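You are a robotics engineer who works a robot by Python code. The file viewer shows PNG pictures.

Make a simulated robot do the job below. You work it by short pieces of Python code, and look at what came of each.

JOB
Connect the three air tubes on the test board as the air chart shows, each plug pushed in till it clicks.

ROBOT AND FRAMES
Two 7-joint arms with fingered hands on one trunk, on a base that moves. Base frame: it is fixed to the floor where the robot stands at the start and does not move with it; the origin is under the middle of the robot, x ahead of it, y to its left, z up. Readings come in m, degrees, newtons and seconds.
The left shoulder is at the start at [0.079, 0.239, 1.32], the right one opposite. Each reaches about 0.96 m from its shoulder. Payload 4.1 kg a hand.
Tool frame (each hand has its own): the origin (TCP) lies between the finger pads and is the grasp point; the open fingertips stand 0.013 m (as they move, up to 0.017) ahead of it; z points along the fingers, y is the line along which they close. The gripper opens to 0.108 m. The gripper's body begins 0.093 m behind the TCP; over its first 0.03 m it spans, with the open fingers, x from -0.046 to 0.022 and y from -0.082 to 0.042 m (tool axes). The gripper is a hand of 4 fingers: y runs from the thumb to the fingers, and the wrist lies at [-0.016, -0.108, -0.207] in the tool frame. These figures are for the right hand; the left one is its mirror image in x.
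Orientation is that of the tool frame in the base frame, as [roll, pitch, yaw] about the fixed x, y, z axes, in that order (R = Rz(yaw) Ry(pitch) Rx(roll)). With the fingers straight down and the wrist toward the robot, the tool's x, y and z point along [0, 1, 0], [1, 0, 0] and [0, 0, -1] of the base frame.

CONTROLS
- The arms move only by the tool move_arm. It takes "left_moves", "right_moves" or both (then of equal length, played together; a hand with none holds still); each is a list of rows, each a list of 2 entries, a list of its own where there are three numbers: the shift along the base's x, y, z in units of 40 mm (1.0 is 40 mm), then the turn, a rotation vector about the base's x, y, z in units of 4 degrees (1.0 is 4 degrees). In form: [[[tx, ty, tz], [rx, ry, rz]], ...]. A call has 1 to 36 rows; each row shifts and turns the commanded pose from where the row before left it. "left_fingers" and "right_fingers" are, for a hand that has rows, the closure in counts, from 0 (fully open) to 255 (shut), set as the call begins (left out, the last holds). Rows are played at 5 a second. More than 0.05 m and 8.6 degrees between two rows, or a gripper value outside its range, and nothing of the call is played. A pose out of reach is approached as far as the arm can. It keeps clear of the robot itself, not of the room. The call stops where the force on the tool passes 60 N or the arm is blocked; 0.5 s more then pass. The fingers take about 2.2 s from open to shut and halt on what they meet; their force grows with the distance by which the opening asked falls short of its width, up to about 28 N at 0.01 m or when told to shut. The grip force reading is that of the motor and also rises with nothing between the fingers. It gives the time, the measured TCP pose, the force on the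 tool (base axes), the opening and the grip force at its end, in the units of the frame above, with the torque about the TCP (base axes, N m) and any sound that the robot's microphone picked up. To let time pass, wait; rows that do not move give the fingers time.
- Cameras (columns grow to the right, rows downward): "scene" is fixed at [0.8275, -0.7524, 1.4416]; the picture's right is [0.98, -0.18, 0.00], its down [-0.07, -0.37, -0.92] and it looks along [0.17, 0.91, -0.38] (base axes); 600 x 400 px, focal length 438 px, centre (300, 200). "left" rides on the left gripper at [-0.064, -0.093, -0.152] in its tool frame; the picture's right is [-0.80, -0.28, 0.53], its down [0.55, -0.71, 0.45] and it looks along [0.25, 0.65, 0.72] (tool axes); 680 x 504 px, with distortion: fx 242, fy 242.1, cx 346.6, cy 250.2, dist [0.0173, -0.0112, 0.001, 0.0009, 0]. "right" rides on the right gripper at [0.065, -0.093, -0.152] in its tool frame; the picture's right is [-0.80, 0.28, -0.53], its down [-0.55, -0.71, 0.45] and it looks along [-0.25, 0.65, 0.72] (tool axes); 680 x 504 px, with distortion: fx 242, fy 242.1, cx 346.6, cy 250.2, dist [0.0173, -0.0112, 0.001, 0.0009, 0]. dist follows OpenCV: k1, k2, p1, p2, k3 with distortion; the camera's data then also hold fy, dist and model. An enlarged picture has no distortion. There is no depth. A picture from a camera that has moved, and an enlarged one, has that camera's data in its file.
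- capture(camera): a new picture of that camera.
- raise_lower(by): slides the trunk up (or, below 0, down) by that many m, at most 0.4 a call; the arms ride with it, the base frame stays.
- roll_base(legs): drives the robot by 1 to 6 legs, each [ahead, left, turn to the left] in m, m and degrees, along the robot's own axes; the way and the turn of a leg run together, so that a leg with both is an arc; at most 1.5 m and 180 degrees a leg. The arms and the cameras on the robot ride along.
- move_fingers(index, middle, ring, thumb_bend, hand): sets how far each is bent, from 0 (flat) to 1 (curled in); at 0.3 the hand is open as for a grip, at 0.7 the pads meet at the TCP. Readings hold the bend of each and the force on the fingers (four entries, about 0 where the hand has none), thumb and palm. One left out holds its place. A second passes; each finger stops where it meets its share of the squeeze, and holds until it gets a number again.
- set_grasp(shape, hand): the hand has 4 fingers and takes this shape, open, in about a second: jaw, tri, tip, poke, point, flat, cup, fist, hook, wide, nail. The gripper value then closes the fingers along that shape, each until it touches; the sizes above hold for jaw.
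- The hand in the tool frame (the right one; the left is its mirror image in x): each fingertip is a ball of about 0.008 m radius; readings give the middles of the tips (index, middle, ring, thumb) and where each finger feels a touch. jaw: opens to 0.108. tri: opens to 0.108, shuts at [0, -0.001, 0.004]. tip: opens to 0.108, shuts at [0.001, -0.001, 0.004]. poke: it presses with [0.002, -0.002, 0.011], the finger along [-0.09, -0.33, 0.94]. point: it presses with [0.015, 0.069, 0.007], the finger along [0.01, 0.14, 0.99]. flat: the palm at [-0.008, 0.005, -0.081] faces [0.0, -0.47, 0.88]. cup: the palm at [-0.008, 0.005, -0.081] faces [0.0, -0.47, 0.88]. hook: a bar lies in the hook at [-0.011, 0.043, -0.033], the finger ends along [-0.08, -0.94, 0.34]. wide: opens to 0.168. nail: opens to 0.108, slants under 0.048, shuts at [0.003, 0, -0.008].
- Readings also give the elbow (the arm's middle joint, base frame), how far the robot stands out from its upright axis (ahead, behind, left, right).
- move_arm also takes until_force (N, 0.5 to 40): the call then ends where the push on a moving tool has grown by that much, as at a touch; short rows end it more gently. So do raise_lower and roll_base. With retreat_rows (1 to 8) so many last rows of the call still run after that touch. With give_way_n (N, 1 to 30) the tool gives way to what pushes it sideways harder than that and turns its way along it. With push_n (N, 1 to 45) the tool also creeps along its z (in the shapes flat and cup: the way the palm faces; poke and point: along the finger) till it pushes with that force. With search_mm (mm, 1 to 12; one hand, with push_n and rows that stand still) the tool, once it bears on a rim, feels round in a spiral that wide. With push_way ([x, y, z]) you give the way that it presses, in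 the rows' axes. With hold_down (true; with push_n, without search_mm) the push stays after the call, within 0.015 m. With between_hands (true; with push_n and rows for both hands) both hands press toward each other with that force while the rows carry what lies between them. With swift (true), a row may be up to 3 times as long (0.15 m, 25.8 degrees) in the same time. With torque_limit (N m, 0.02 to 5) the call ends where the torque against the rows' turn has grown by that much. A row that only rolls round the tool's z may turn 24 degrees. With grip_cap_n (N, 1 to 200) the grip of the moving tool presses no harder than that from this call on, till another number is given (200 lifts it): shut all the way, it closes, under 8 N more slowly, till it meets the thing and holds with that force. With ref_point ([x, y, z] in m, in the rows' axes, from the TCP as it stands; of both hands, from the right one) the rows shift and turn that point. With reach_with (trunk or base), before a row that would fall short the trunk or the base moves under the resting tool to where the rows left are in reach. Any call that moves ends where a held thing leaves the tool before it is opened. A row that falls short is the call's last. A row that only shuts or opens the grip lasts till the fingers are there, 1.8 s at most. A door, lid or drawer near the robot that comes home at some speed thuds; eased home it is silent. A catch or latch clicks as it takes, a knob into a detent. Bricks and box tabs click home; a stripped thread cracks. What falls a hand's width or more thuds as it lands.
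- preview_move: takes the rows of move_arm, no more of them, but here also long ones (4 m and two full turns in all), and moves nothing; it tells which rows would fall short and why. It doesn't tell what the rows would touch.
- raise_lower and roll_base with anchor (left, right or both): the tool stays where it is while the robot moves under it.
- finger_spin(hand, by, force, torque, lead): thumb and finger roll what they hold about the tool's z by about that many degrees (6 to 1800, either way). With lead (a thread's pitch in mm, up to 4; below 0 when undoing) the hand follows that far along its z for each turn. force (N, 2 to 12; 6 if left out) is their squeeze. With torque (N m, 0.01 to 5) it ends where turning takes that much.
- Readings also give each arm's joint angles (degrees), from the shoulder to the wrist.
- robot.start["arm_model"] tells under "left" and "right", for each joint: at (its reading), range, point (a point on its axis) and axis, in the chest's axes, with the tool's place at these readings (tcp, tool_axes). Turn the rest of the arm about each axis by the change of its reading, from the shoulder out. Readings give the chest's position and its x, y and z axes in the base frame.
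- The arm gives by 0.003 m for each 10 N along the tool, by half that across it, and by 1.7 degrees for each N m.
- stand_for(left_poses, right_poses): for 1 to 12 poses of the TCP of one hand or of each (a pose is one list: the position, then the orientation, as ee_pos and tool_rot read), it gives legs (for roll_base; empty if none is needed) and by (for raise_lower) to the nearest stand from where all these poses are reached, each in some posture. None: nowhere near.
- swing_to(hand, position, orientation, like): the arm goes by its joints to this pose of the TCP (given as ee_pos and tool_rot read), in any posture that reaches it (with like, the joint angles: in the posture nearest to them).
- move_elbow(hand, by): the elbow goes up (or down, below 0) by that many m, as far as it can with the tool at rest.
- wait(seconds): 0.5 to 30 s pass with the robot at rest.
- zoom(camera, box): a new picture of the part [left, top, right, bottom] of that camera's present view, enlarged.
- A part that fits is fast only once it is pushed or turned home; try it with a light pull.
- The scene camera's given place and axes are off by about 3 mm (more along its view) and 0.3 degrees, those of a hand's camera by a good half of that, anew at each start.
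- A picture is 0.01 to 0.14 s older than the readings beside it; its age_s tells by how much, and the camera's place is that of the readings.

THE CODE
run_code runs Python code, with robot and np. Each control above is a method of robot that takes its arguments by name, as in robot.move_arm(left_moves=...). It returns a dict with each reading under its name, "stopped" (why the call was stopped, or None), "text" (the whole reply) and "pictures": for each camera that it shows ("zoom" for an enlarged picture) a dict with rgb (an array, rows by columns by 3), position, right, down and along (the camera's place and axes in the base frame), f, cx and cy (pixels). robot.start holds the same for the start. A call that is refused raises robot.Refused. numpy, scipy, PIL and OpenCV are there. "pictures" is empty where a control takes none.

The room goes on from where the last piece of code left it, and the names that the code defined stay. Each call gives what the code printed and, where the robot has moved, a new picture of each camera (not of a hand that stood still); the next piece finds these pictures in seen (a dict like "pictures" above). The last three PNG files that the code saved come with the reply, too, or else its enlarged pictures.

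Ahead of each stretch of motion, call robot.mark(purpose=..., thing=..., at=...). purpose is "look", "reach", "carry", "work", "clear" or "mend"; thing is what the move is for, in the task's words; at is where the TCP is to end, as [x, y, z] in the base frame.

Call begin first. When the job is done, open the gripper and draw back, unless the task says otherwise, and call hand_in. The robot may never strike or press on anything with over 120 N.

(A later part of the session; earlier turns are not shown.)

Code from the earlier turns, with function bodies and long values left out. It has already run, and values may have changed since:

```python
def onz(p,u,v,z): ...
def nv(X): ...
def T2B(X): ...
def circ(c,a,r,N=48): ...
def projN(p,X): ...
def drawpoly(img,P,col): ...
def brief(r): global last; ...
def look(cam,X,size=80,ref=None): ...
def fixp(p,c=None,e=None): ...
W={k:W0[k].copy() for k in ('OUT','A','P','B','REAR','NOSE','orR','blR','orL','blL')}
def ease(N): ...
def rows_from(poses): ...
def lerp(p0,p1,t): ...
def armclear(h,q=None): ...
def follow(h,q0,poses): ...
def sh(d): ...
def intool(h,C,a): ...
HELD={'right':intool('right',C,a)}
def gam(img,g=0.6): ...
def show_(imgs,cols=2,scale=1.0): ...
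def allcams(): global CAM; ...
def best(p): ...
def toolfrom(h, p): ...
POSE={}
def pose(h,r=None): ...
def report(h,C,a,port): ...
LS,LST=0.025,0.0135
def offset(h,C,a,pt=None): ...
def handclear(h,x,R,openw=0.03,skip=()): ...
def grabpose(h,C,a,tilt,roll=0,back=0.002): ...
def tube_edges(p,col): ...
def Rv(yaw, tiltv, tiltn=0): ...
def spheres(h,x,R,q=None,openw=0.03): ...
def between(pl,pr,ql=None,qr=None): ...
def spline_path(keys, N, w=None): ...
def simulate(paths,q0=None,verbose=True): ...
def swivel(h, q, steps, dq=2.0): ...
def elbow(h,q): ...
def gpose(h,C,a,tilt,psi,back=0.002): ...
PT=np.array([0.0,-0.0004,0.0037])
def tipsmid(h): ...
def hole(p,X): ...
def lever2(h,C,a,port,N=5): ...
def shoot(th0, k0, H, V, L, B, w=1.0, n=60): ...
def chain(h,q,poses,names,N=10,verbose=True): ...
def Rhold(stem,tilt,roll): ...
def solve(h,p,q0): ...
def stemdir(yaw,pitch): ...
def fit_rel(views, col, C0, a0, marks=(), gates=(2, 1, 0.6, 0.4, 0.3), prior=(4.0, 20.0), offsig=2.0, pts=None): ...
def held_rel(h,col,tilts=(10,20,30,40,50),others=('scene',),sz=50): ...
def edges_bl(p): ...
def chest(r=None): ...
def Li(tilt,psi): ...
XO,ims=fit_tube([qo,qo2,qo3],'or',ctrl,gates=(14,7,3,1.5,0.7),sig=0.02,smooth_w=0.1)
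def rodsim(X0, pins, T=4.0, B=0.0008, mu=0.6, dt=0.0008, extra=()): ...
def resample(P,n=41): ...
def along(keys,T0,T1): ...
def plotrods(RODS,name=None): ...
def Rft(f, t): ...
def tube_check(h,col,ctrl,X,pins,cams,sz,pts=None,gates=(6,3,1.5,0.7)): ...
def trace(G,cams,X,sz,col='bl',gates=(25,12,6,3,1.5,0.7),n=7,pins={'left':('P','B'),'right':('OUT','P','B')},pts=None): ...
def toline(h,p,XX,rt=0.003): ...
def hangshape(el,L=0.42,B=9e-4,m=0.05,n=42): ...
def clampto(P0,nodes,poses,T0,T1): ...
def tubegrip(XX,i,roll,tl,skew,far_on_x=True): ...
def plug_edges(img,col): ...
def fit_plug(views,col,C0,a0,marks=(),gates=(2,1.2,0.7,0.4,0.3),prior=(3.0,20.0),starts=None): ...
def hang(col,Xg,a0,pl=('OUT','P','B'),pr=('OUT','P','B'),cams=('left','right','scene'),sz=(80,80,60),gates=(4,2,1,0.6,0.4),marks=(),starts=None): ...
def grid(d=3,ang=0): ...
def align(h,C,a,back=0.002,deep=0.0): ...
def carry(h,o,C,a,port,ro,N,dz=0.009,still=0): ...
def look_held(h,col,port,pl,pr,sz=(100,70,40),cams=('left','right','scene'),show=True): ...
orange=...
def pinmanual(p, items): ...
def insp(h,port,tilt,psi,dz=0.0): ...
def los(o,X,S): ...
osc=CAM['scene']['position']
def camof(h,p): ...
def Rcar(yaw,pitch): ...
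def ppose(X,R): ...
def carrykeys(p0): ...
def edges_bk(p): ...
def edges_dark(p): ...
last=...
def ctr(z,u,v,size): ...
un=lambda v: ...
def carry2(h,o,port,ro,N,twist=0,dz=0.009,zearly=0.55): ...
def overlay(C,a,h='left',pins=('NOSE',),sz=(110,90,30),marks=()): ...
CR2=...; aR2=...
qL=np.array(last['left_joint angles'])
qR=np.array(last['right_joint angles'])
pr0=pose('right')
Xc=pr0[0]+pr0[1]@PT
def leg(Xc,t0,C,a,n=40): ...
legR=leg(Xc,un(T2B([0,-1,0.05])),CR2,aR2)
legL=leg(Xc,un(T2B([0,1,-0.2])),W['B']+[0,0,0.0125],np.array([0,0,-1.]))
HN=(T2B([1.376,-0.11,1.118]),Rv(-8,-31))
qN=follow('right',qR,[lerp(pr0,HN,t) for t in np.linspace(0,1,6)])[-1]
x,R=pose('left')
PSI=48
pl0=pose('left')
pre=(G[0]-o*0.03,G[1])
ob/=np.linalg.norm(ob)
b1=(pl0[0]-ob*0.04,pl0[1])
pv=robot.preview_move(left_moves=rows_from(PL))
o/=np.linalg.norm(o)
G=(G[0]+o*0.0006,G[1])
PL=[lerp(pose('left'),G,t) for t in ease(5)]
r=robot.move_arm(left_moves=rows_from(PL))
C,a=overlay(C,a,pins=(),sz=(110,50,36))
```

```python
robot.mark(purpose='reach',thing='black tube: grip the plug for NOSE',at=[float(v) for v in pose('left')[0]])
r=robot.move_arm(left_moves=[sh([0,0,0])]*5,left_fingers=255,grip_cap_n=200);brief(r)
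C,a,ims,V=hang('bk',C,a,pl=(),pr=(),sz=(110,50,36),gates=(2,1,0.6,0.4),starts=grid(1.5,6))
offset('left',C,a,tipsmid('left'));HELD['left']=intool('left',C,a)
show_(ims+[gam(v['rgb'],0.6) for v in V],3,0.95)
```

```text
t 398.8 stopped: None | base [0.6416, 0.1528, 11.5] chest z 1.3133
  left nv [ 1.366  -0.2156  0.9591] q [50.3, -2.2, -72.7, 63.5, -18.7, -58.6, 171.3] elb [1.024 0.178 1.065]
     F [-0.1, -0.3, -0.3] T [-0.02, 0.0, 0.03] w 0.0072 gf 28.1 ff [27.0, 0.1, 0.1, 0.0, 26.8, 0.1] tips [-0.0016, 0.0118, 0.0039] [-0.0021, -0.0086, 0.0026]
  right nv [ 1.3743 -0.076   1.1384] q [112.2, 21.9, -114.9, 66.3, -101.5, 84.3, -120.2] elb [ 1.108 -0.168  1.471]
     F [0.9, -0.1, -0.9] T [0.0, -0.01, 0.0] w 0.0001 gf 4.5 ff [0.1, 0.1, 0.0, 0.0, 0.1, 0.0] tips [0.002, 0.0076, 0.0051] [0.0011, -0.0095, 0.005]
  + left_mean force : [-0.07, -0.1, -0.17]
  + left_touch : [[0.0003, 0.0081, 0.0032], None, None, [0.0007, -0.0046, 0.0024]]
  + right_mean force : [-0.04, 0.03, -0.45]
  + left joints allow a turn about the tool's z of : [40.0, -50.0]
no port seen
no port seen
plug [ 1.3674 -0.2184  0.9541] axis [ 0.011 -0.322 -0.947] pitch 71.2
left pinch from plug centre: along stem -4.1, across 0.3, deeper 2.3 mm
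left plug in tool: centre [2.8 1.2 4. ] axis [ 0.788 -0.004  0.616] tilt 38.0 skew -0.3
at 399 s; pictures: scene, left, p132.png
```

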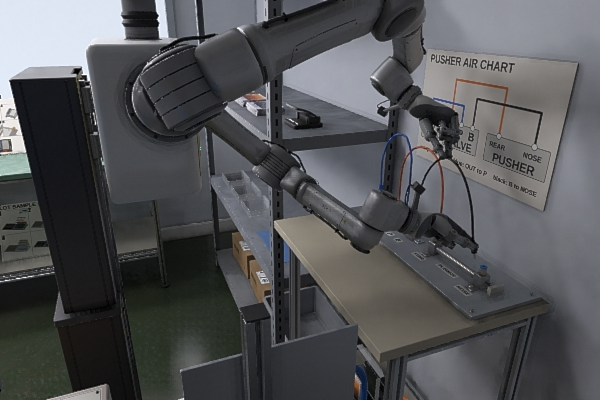

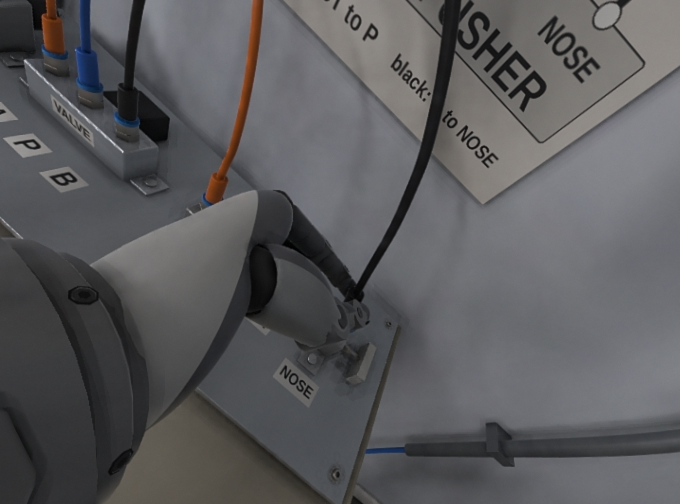

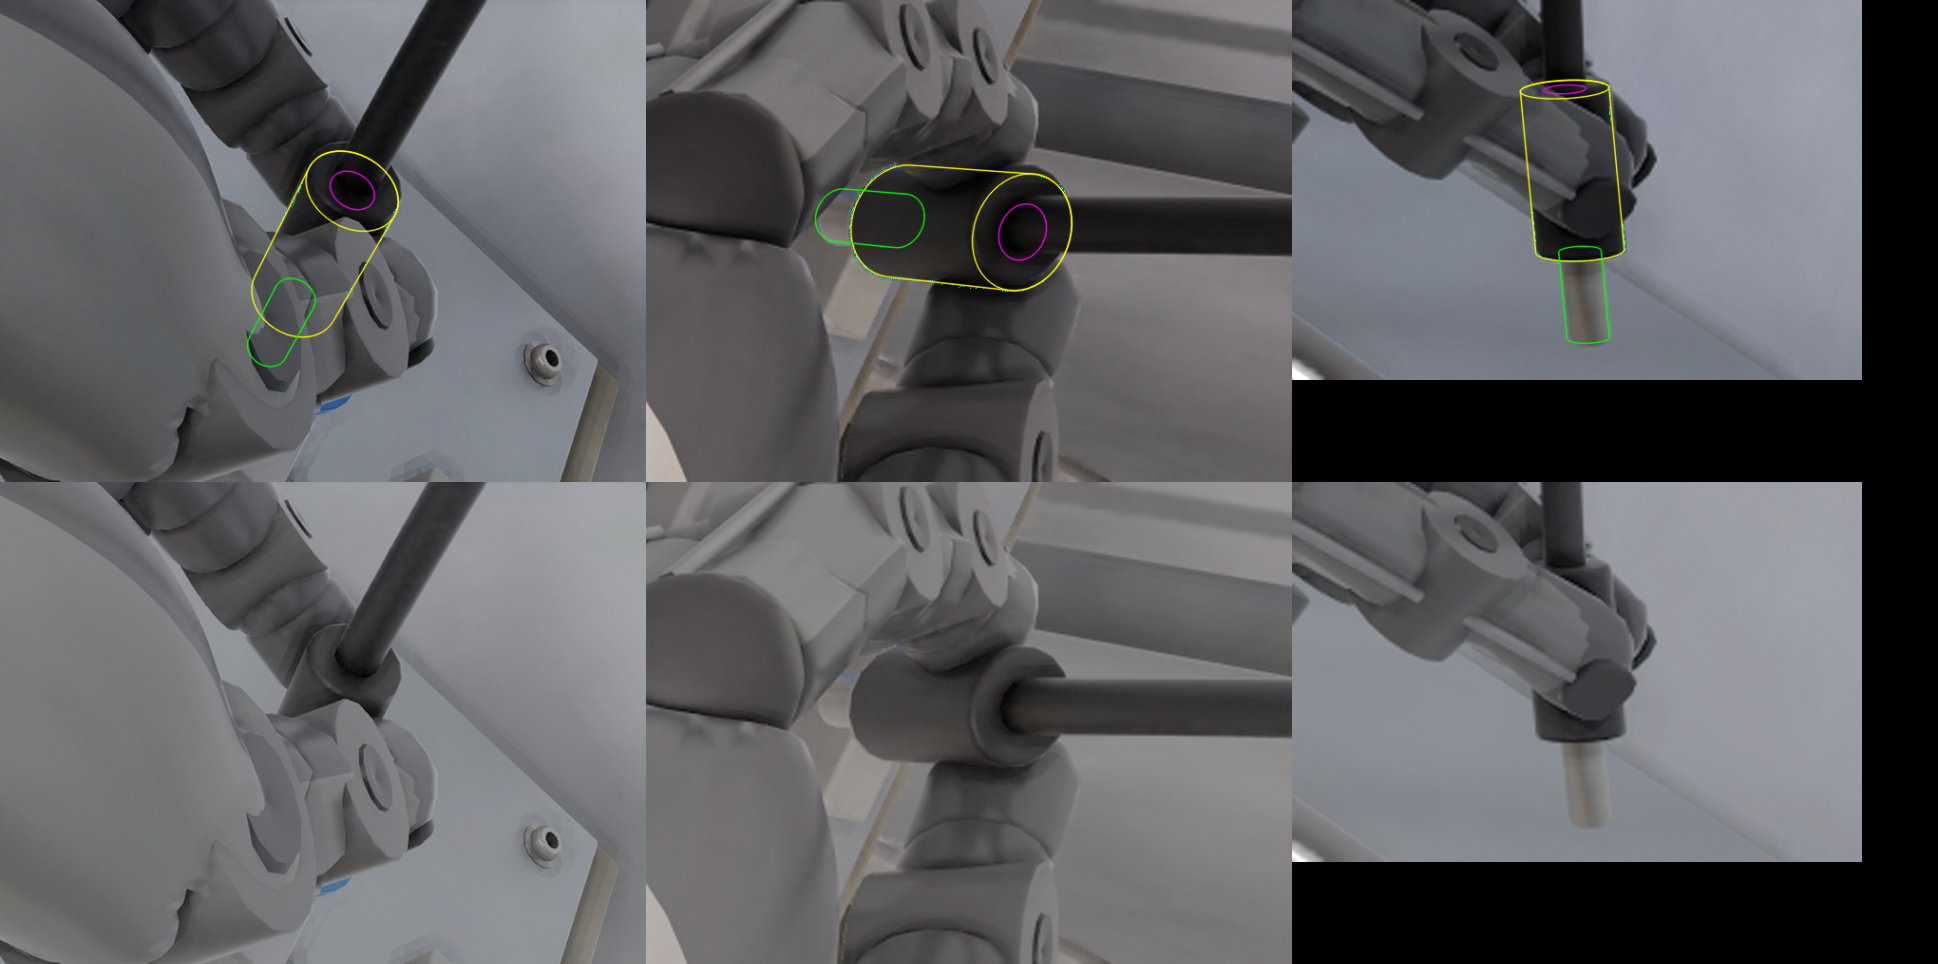

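```python
HN=(T2B([1.378,-0.104,1.115]),Rv(-8,-34))
PL,PR=carry2('left','right','NOSE',HN,8,twist=0)
qs=simulate({'left':PL,'right':PR});print('orange',min(toline('right',p,XO) for p in PR))
pv=robot.preview_move(left_moves=rows_from(PL),right_moves=rows_from(PR));print(pv['text'][:150])
if 'every row is in reach' in pv['text']:
    robot.mark(purpose='carry',thing='black tube: plug to port NOSE',at=[float(v) for v in PL[-1][0]])
    r=robot.move_arm(left_moves=rows_from(PL),right_moves=rows_from(PR));brief(r)
    C,a=look_held('left','bk','NOSE',(),(),sz=(110,55,36))
```

```text
chord [0.23, 0.227, 0.22, 0.215, 0.212]
tip [[ 1.3677 -0.2268  0.9295]
 [ 1.3723 -0.2305  0.929 ]
 [ 1.3791 -0.2357  0.9284]
 [ 1.3841 -0.2388  0.9253]
 [ 1.3857 -0.2398  0.9213]]
left end q [ 59. -10. -76.  50.  -9. -64. 157.] arm (0.087, 'rpost') hand (0.028, 'nose', 12) max dq 2.8
right end q [ 110.   29. -114.   73. -104.   77. -116.] arm (0.139, 'wall') hand (0.073, 'wall', 6) max dq 1.2
between ((0.096, 46, 12), 8)
orange 0.055
every row is in reach
left fingertips at the last pose, as now bent (base frame): [[1.414, 0.044, 0.951], [1.358, 0.069, 0.985], [1.343, 0.076, 0.975]
t 401.6 stopped: None | base [0.6416, 0.1528, 11.5] chest z 1.3155
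  left nv [ 1.3852 -0.2378  0.9519] q [66.2, -6.7, -89.2, 53.7, 3.4, -65.4, 166.5] elb [1.058 0.125 1.146]
     F [-0.3, -0.4, 0.1] T [0.0, -0.01, 0.0] w 0.0071 gf 27.9 ff [26.2, 0.0, 0.1, 0.1, 26.0, 0.0] tips [-0.0016, 0.0118, 0.0039] [-0.0021, -0.0086, 0.0026]
  right nv [ 1.3783 -0.1065  1.1151] q [110.1, 29.1, -114.4, 73.1, -103.9, 76.7, -114.9] elb [ 1.112 -0.218  1.473]
     F [-0.6, 0.4, -0.3] T [0.0, 0.03, 0.0] w 0.0001 gf 4.1 ff [0.0, 0.1, 0.0, 0.1, 0.0, 0.0] tips [0.002, 0.0076, 0.0051] [0.0011, -0.0095, 0.005]
  + left_touch : [[-0.0005, 0.0079, 0.003], None, None, [-0.0004, -0.0046, 0.0032]]
  + left joints allow a turn about the tool's z of : [80.0, -40.0]
  + right joints allow a turn about the tool's z of : [80.0, -40.0]
no port seen
no port seen
plug [ 1.3877 -0.2386  0.9471] axis [-0.087 -0.01  -0.996] pitch 85.0
left plug in tool: centre [3.  2.4 5.5] axis [ 0.818 -0.071  0.571] tilt 35.0 skew -4.1
left tip - port (n,v,z mm) [-0.2  0.9  8.9] axis [-0.087 -0.01  -0.996] lean deg 5.0
left pinch from plug centre: along stem -5.2, across -1.2, deeper 0.9 mm
at 402 s; pictures: scene, right, left, p133.png
```

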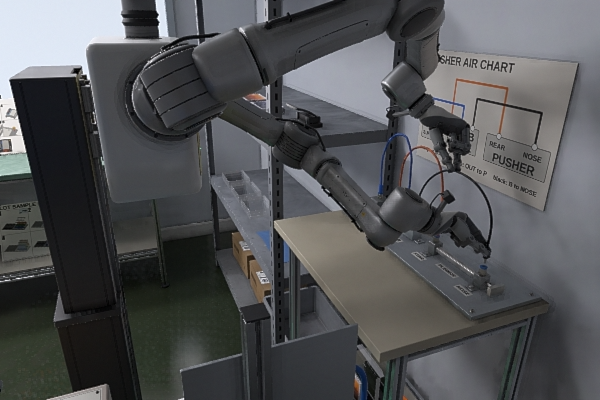

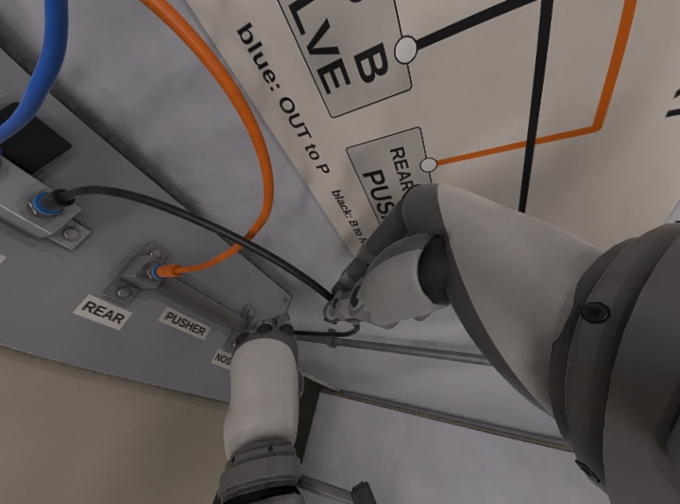

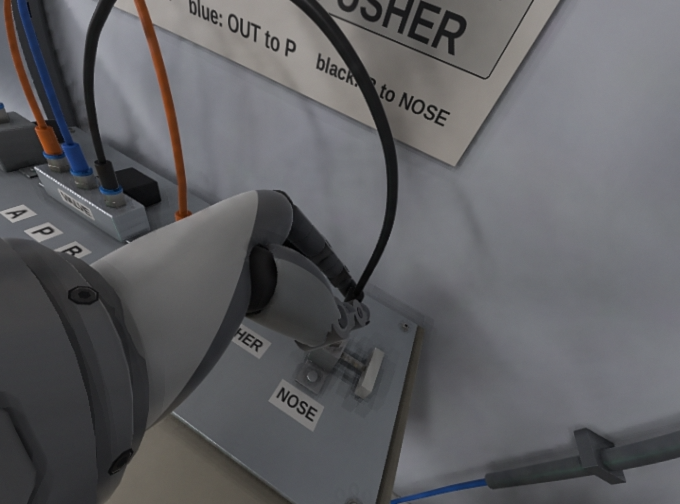

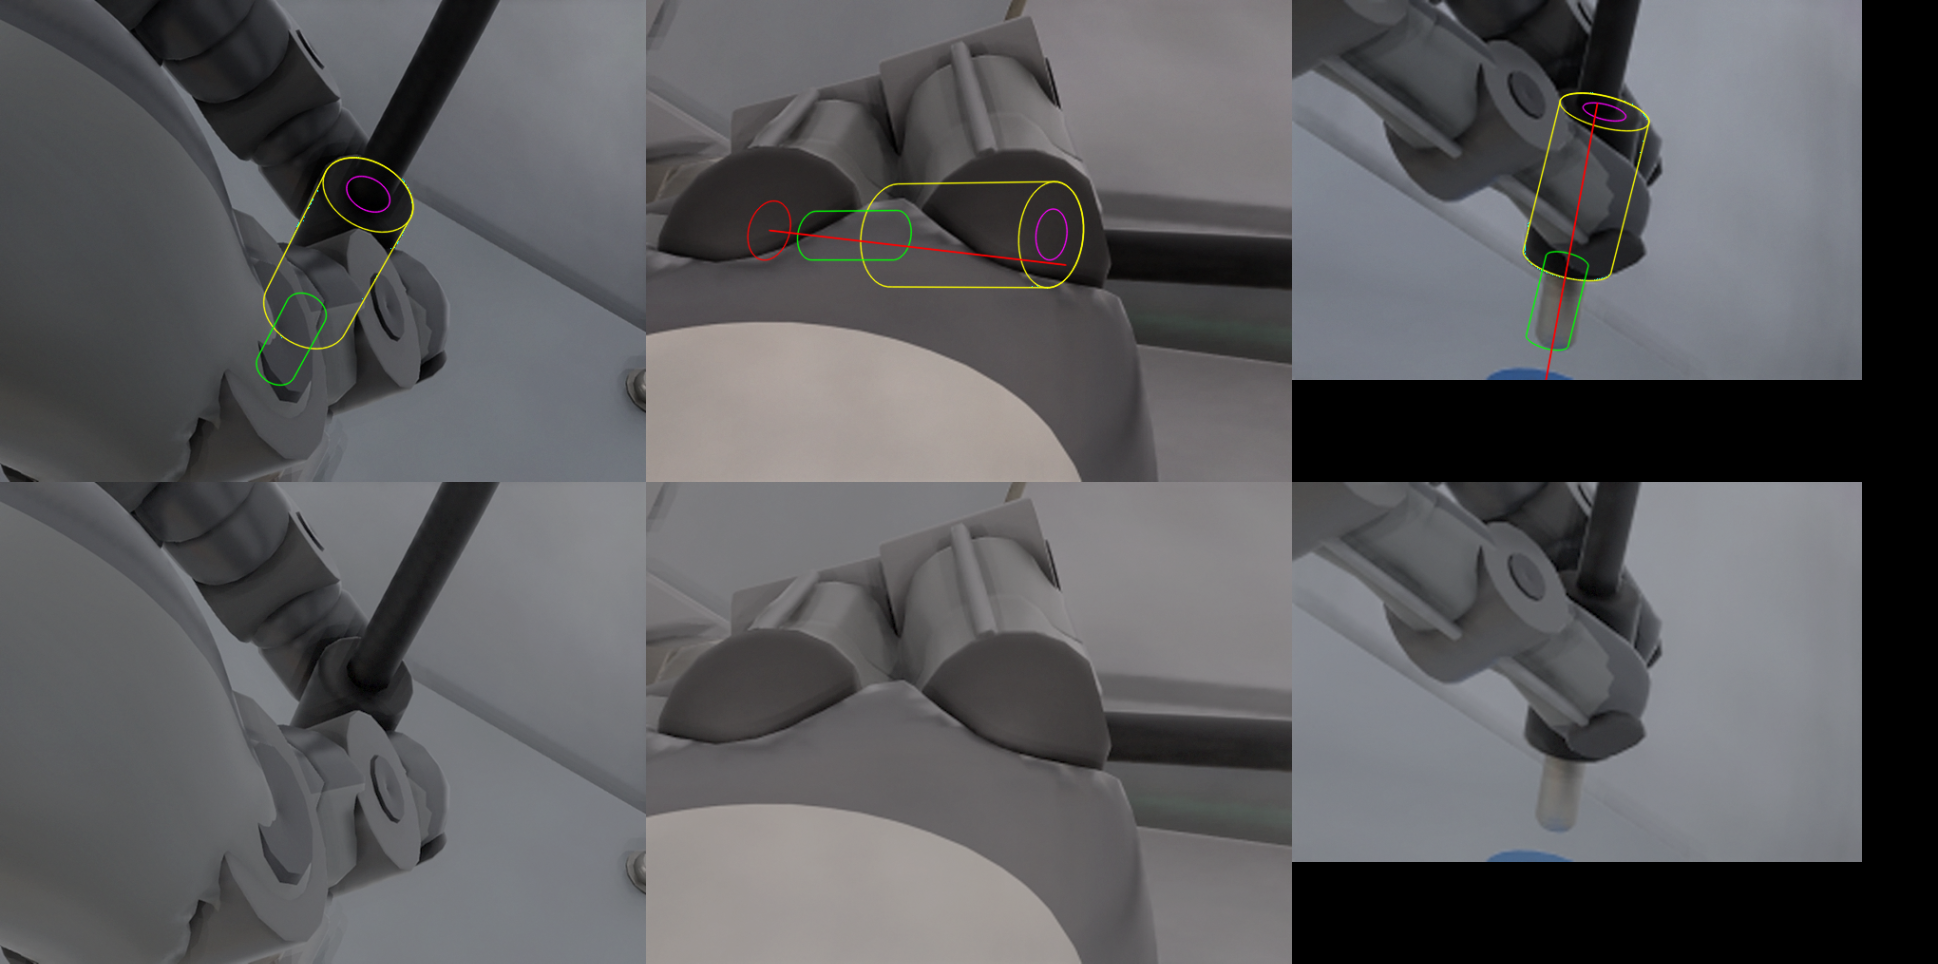

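```python
Xl=T2B([1.335,-0.24,0.86])
zs1=look('scene',Xl,40);zl1=look('left',Xl+[0.008,0,0],110);zs=look('scene',W['NOSE']+[0,0,0.02],36);zl=look('left',C,110)
show_([gam(zs1['rgb'],0.7),gam(zl1['rgb'],0.6),gam(zs['rgb'],0.6),gam(zl['rgb'],0.5)],2,1.3)
print('hole',projN(fixp(zs),W['NOSE'][None])[0]*1.3)
```

```text
hole [364.8261 414.3071]
at 402 s; pictures: p134.png
```

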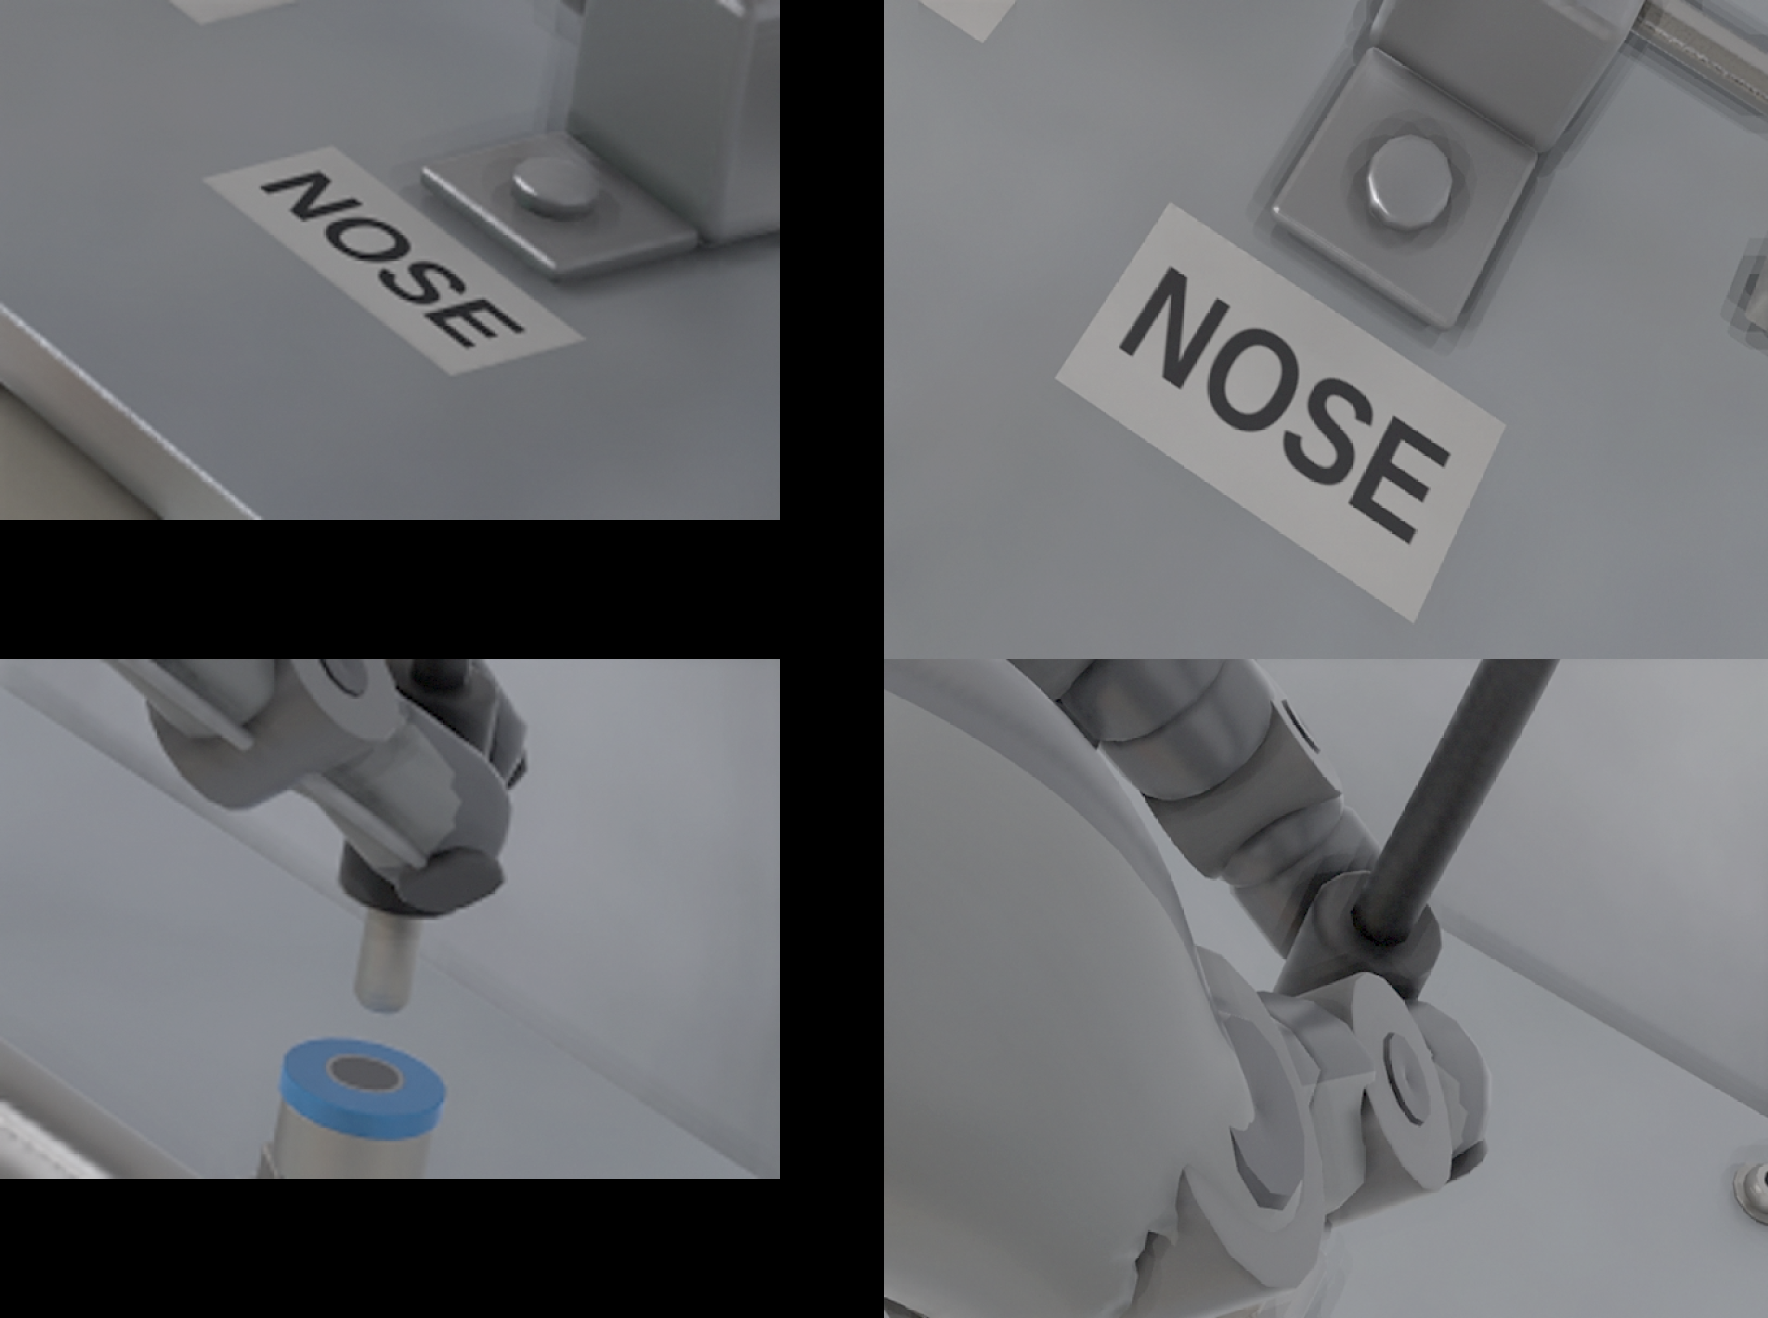

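```python
s=1.3
cs=[(203,181),(332,145),(588,338),(454,377)];cl=[(1055,378),(1170,203),(1506,426),(1414,623)]
for z in (0.8595,0.860,0.8605): print(z,np.round(np.mean([nv(onz(fixp(zs1),u/s,v/s,z)) for u,v in cs],0),4),np.round(np.mean([nv(onz(fixp(zl1),(u-884)/s,v/s,z)) for u,v in cl],0),4))
zz=np.linspace(0.858,0.862,41);vv=[np.mean([nv(onz(fixp(zs1),u/s,v/s,z))[1] for u,v in cs]) for z in zz];zb=zz[np.argmin(np.abs(np.array(vv)+0.2398))];print('z',zb)
pinmanual(zl1,[(onz(fixp(zs1),u/s,v/s,zb),(a_-884)/s,b_/s) for (u,v),(a_,b_) in zip(cs,cl)])
POSE['left']=(last,toolfrom('left',zl))
V=[best(zl),best(zs)]
C,a,ims=fit_plug(V,'bk',C,un(T2B([0,0,-1])),marks=[(1,LS/2+LST,381/s,(1003-659)/s,1.5),(1,LS/2,400/s,(890-659)/s,1.5),(1,-LS/2,441/s,(680-659)/s,2),(0,-LS/2,(1378-884)/s,(921-659)/s,2)],gates=(0.8,0.5,0.3),prior=(6,2.0))
report('left',C,a,'NOSE');print('centre-port',np.round(nv(C-W['NOSE'])*1000,1));offset('left',C,a,tipsmid('left'));intool('left',C,a)
for im,v in zip(ims,V): drawpoly(im,projN(v,np.array([W['NOSE'],W['NOSE']+[0,0,0.05]]))-0.5,(255,0,0));drawpoly(im,projN(v,circ(W['NOSE'],[0,0,1],0.0037))-0.5,(255,0,0))
show_(ims,2,1.3)
```

```text
0.8595 [ 1.3355 -0.2399  0.8595] [ 1.3357 -0.2394  0.8595]
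0.86 [ 1.3349 -0.2404  0.86  ] [ 1.3356 -0.2394  0.86  ]
0.8605 [ 1.3343 -0.241   0.8605] [ 1.3354 -0.2394  0.8605]
z 0.8593999999999999
pinned [-0.01 -0.28 -0.17 -0.05  0.    0.07]
left tip - port (n,v,z mm) [-0.2  0.5  9.1] axis [-0.068 -0.014 -0.998] lean deg 4.0
centre-port [ 1.6  0.9 35.1]
left pinch from plug centre: along stem -4.8, across -0.8, deeper 1.2 mm
left plug in tool: centre [2.8 2.1 5.1] axis [ 0.809 -0.059  0.585] tilt 35.9 skew -3.4
at 402 s; pictures: p135.png
```

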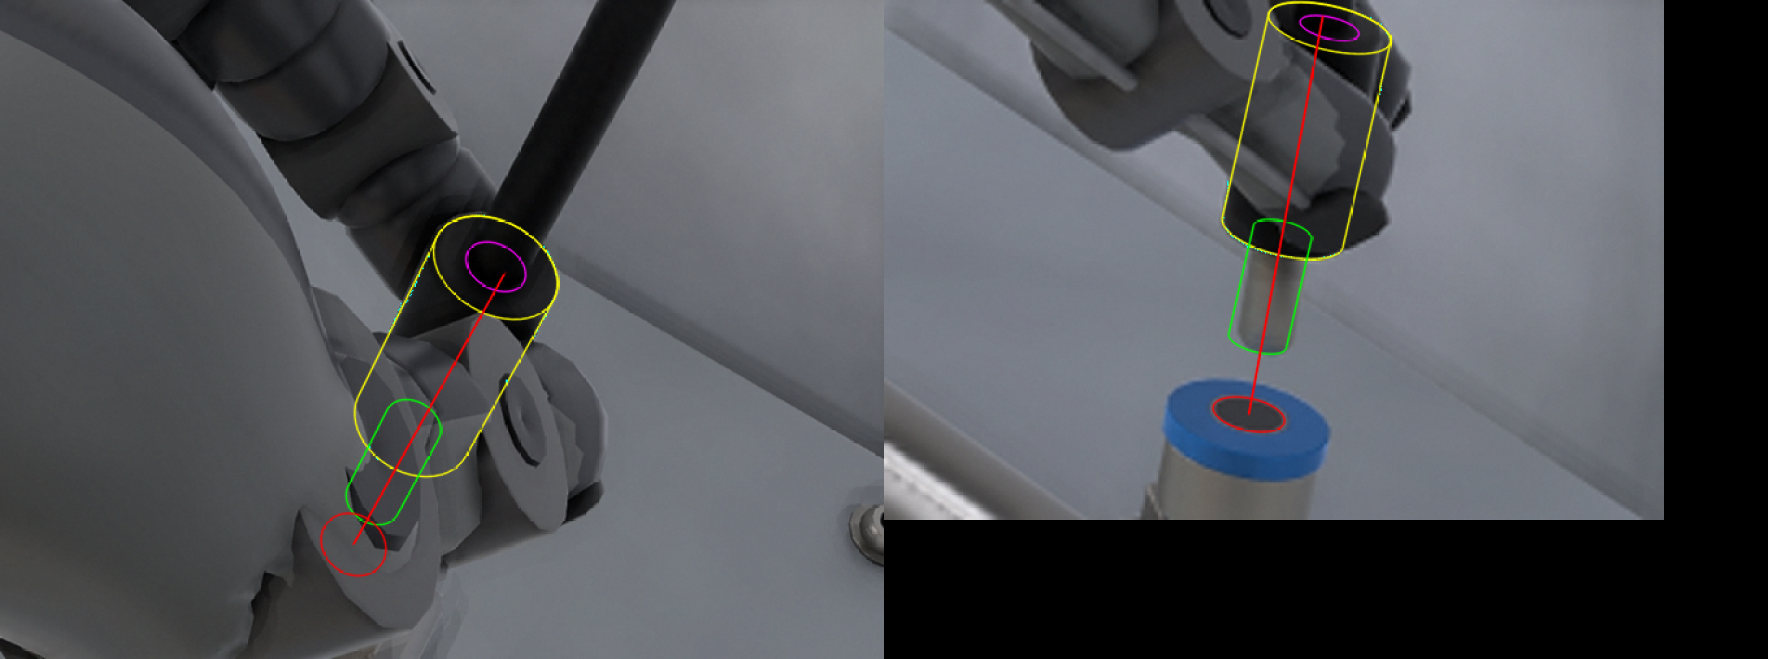

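```python
x,R=pose('left');d=T2B([-0.001,-0.0005,0])
rows=[sh(d+[0,0,-0.002]),sh([0,0,-0.0035])]+[sh([0,0,-0.0025])]*6
rr=[sh([0,0,-0.002]),sh([0,0,-0.003])]+[sh([0,0,-0.0025])]*3+[sh([0,0,0])]*3
robot.mark(purpose='work',thing='black tube: push the plug into NOSE',at=[float(v) for v in x+d-[0,0,0.0225]])
r=robot.move_arm(left_moves=rows,right_moves=rr,until_force=3);brief(r)
allcams();zs=look('scene',W['NOSE']+[0,0,0.015],40);zl=look('left',W['NOSE']+[0,0,0.025],110)
show_([gam(zl['rgb'],0.55),gam(zs['rgb'],0.65)],2,1.1)
```

```text
t 403.6 stopped: stopped in row 7 (left hand): the force on the tool changed by as much as was asked; the commanded pose now lies on the row's line, as far along as the tool got | base [0.6416, 0.1528, 11.5] chest z 1.3149
  left nv [ 1.3837 -0.2376  0.9397] q [67.2, -7.2, -93.0, 52.1, 5.4, -64.0, 169.6] elb [1.058 0.124 1.148]
     F [-0.8, 0.3, -0.1] T [-0.05, -0.02, 0.02] w 0.0069 gf 28.1 ff [25.9, 0.0, 0.1, 0.1, 26.1, 0.1] tips [-0.0016, 0.0118, 0.0039] [-0.0021, -0.0086, 0.0026]
  right nv [ 1.3786 -0.1047  1.1021] q [109.1, 28.6, -114.7, 72.8, -104.5, 76.3, -114.1] elb [ 1.114 -0.218  1.463]
     F [0.4, -1.6, -0.3] T [0.02, -0.04, -0.01] w 0.0001 gf 4.2 ff [0.0, 0.0, 0.1, 0.0, 0.0, 0.0] tips [0.002, 0.0076, 0.0051] [0.0011, -0.0095, 0.005]
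  + left_touch : [[-0.0002, 0.0081, 0.0028], None, None, [0.0005, -0.0047, 0.0032]]
  + left joints allow a turn about the tool's z of : [80.0, -40.0]
  + right joints allow a turn about the tool's z of : [80.0, -40.0]
  + stopped in row 7 (left hand) : the force on the tool changed by as much as was asked; the commanded pose now lies on the row's line, as far along as the tool got
at 404 s; pictures: scene, right, left, p136.png
```

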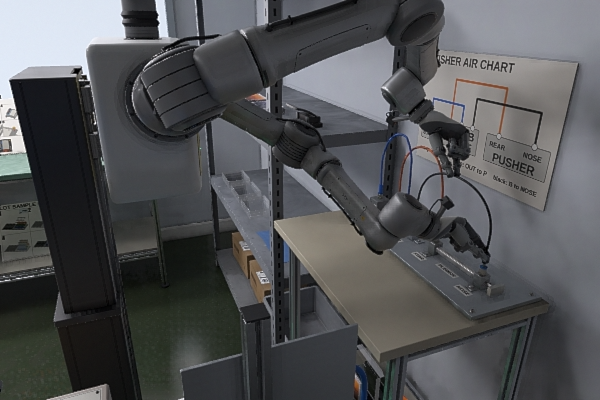

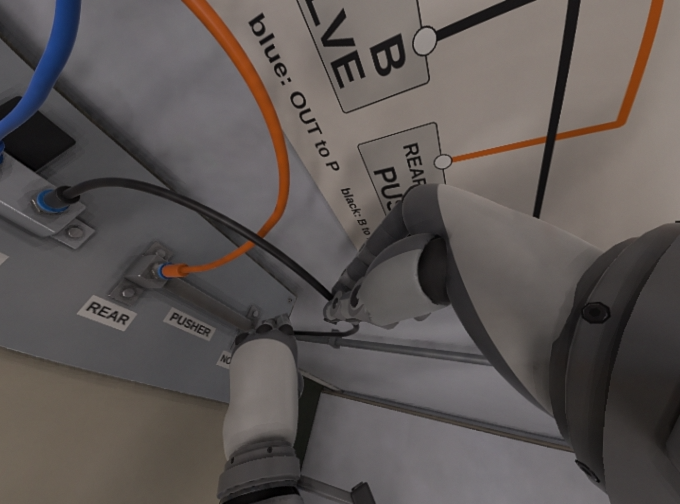

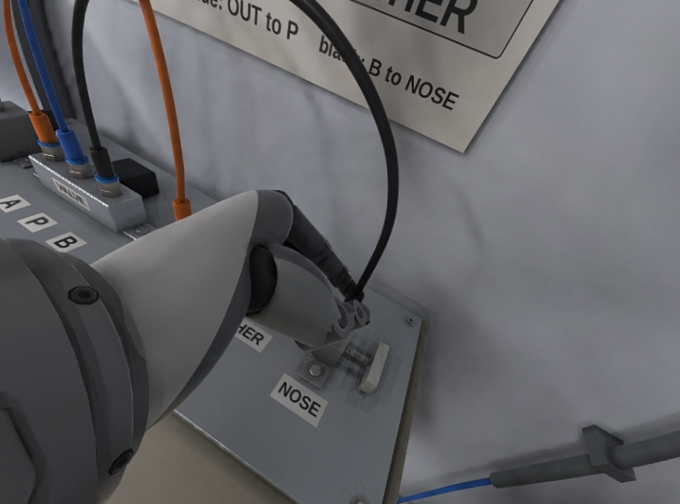

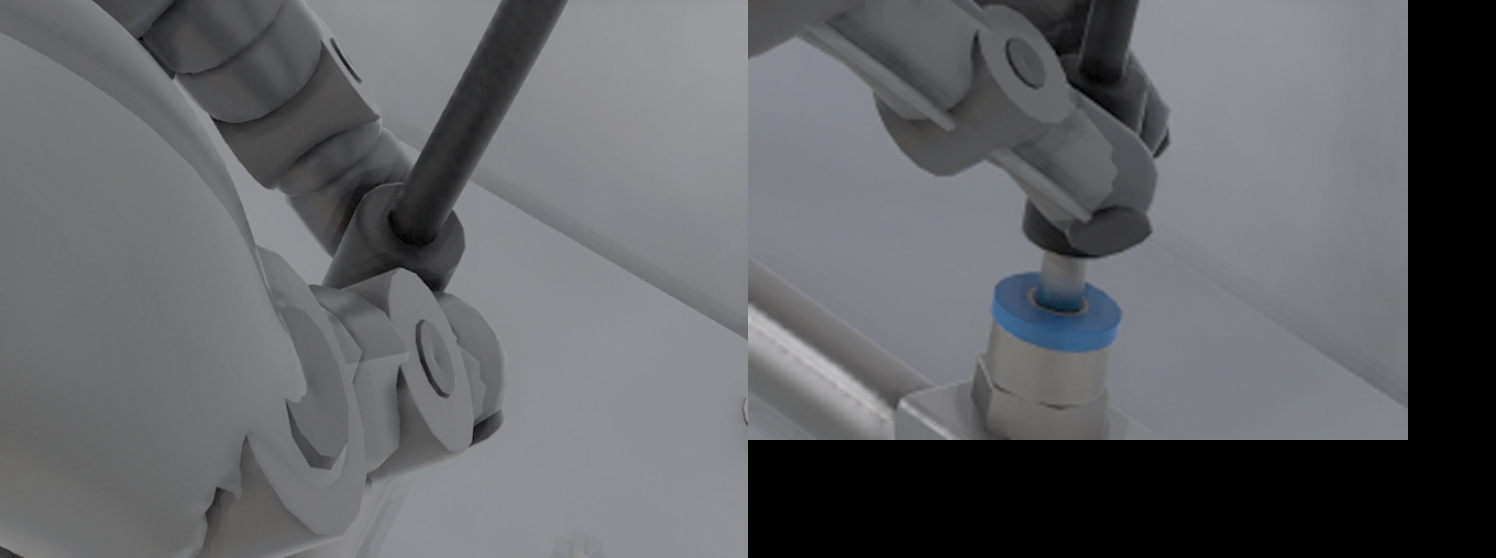

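```python
pv=robot.preview_move(left_moves=[sh([0,0,-0.006])]*4);print(pv['text'][:120])
if 'every row is in reach' in pv['text']:
    r=robot.move_arm(left_moves=[sh([0,0,0])]*13,push_n=23,push_way=[0,0,-1]);brief(r)
    allcams();zs=look('scene',W['NOSE']+[0,0,0.012],40)
    show_([gam(zs['rgb'],0.65)],1,1.1)
```

```text
every row is in reach
left fingertips at the last pose, as now bent (base frame): [[1.414, 0.043, 0.914], [1.357, 0.068,
t 406.7 stopped: None | base [0.6416, 0.1528, 11.5] chest z 1.3142
  left nv [ 1.3841 -0.2397  0.9276] q [65.8, -8.8, -93.8, 48.1, 3.8, -61.7, 170.6] elb [1.051 0.113 1.138]
     F [0.5, -2.8, 21.9] T [0.04, -0.08, 0.04] w 0.0073 gf 28.2 ff [29.5, 0.1, 0.0, 0.0, 31.5, 0.1] tips [-0.0016, 0.0118, 0.0039] [-0.0004, -0.0089, 0.0035]
  right nv [ 1.3768 -0.1063  1.1034] q [108.9, 28.4, -114.7, 72.3, -104.4, 76.1, -114.4] elb [ 1.116 -0.216  1.464]
     F [-0.2, -0.4, -0.1] T [0.01, -0.01, 0.02] w 0.0001 gf 4.3 ff [0.1, 0.0, 0.0, 0.1, 0.0, 0.0] tips [0.002, 0.0076, 0.0051] [0.0011, -0.0095, 0.005]
  + left_mean force : [0.9, -1.38, 16.51]
  + left_touch : [[-0.0004, 0.0074, 0.0028], None, None, [-0.0007, -0.004, 0.0019]]
  + right_mean force : [0.05, 0.0, -0.04]
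  + left joints allow a turn about the tool's z of : [70.0, -30.0]
  + heard : snap
at 407 s; pictures: scene, left, p137.png
```

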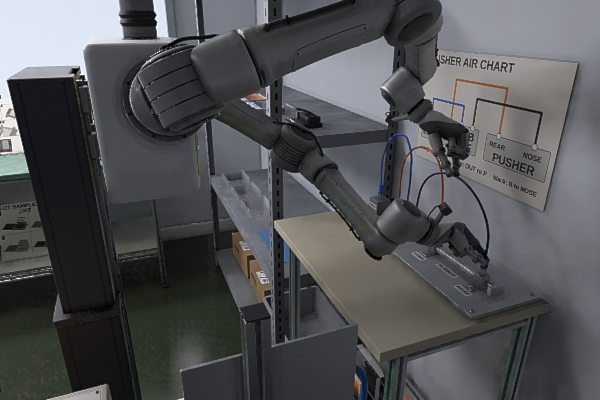

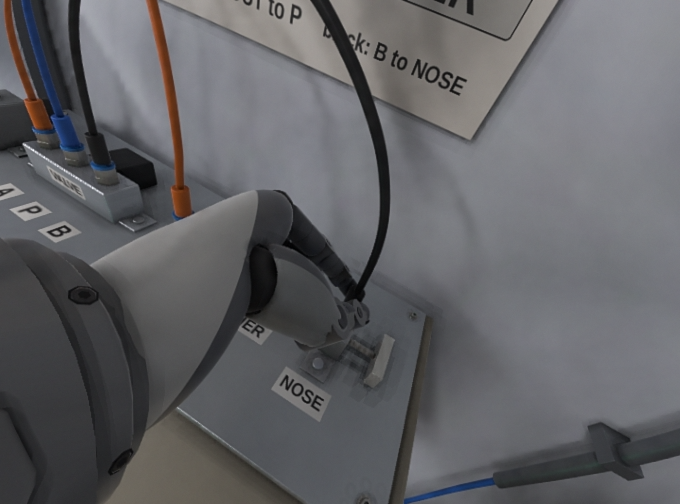

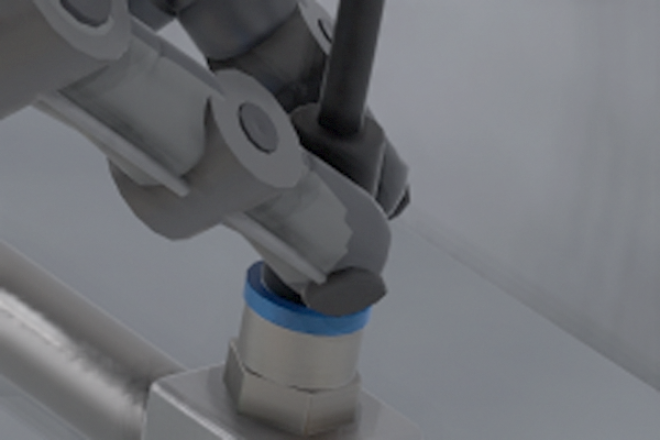

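```python
x,R=pose('left')
robot.mark(purpose='work',thing='black tube: light pull on the plug in NOSE',at=[float(v) for v in x+[0,0,0.003]])
r=robot.move_arm(left_moves=[sh([0,0,0.002])]*8+[sh([0,0,0])]*2);brief(r)
allcams();zs=look('scene',W['NOSE']+[0,0,0.012],40)
show_([gam(zs['rgb'],0.65)],1,1.1)
```

```text
t 409.2 stopped: None | base [0.6415, 0.1528, 11.5] chest z 1.3151
  left nv [ 1.3838 -0.2389  0.9315] q [66.0, -7.9, -92.4, 50.6, 4.0, -63.4, 169.1] elb [1.055 0.118 1.14 ]
     F [-1.2, 0.0, -6.8] T [0.04, 0.06, 0.01] w 0.0067 gf 28.0 ff [24.3, 0.0, 0.0, 0.0, 24.8, 0.0] tips [-0.0016, 0.0118, 0.0039] [0.0, -0.01, 0.0027]
  right nv [ 1.3792 -0.1068  1.1026] q [109.2, 28.6, -114.7, 72.9, -104.4, 76.3, -114.1] elb [ 1.114 -0.217  1.466]
     F [0.0, -0.3, 0.9] T [-0.03, 0.0, 0.03] w 0.0001 gf 4.3 ff [0.0, 0.0, 0.0, 0.0, 0.0, 0.1] tips [0.002, 0.0076, 0.0051] [0.0011, -0.0095, 0.005]
  + left_mean force : [-1.13, -0.03, -6.09]
  + left_touch : [[0.0003, 0.0071, 0.0024], None, None, [-0.0004, -0.0056, 0.0019]]
  + right_mean force : [-0.17, 0.05, -0.08]
  + left joints allow a turn about the tool's z of : [70.0, -40.0]
at 409 s; pictures: scene, left, p138.png
```

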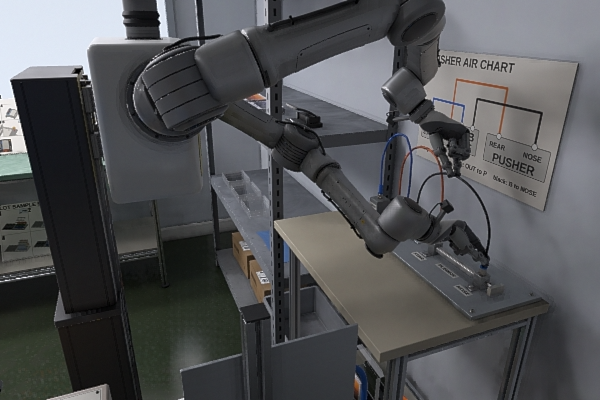

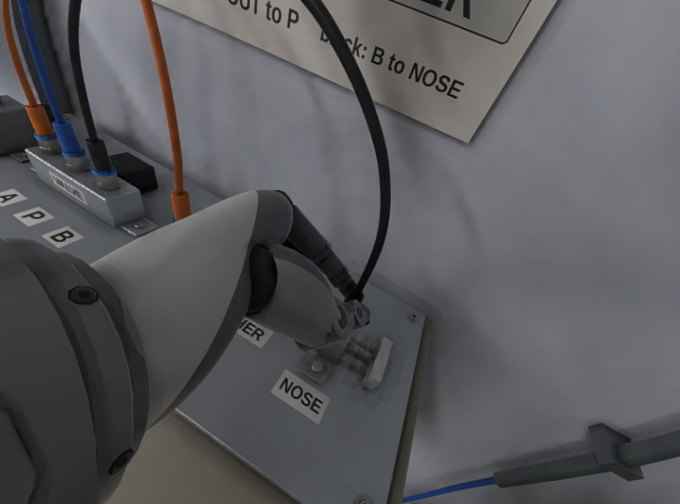

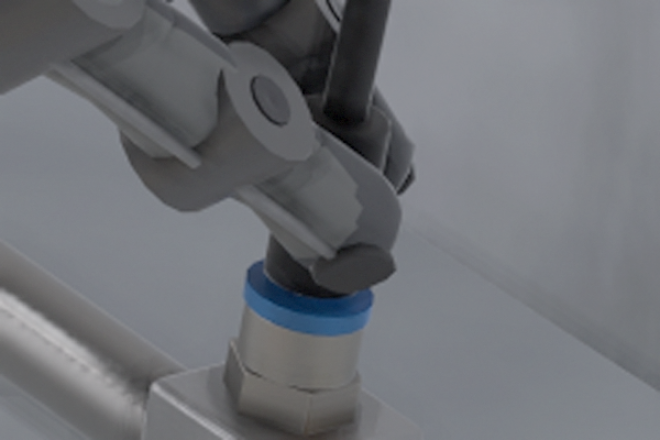

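```python
x,R=pose('right');d=T2B([0.009,0,0])
robot.mark(purpose='clear',thing='black tube: let go',at=[float(v) for v in x+d])
r=robot.move_arm(left_moves=[sh([0,0,-0.003])]+[sh([0,0,0])]*6,right_moves=[sh(d/3)]*3+[sh([0,0,0])]*4,left_fingers=190,right_fingers=150);brief(r)
allcams();x,R=pose('right')
Z=[look('scene',x-[0,0,0.02],70),look('right',x,200),look('scene',W['NOSE']+[0,0,0.015],40)]
show_([gam(z['rgb'],0.65) for z in Z],3,0.95)
```

```text
t 411.1 stopped: None | base [0.6416, 0.1528, 11.5] chest z 1.3146
  left nv [ 1.3834 -0.2385  0.9312] q [65.9, -8.0, -92.5, 50.1, 3.8, -63.0, 169.2] elb [1.053 0.119 1.138]
     F [0.2, -0.4, -1.0] T [0.01, 0.0, 0.0] w 0.0284 gf 0.1 ff [0.0, 0.0, 0.0, 0.0, 0.1, 0.1] tips [-0.0008, 0.0223, 0.004] [0.0012, -0.0216, 0.0024]
  right nv [ 1.3874 -0.1052  1.1032] q [108.6, 28.0, -114.5, 70.5, -104.4, 75.9, -115.7] elb [ 1.118 -0.218  1.461]
     F [0.9, -0.4, 0.4] T [0.02, -0.02, 0.02] w 0.0462 gf 0.0 ff [0.0, 0.0, 0.1, 0.0, 0.1, 0.1] tips [0.0003, 0.0301, 0.0046] [-0.0031, -0.0308, 0.0027]
  + left_mean force : [0.21, -0.01, -0.19]
  + right_mean force : [-0.14, 0.02, -0.25]
  + left joints allow a turn about the tool's z of : [70.0, -40.0]
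  + right joints allow a turn about the tool's z of : [80.0, -40.0]
at 411 s; pictures: scene, right, left, p139.png
```

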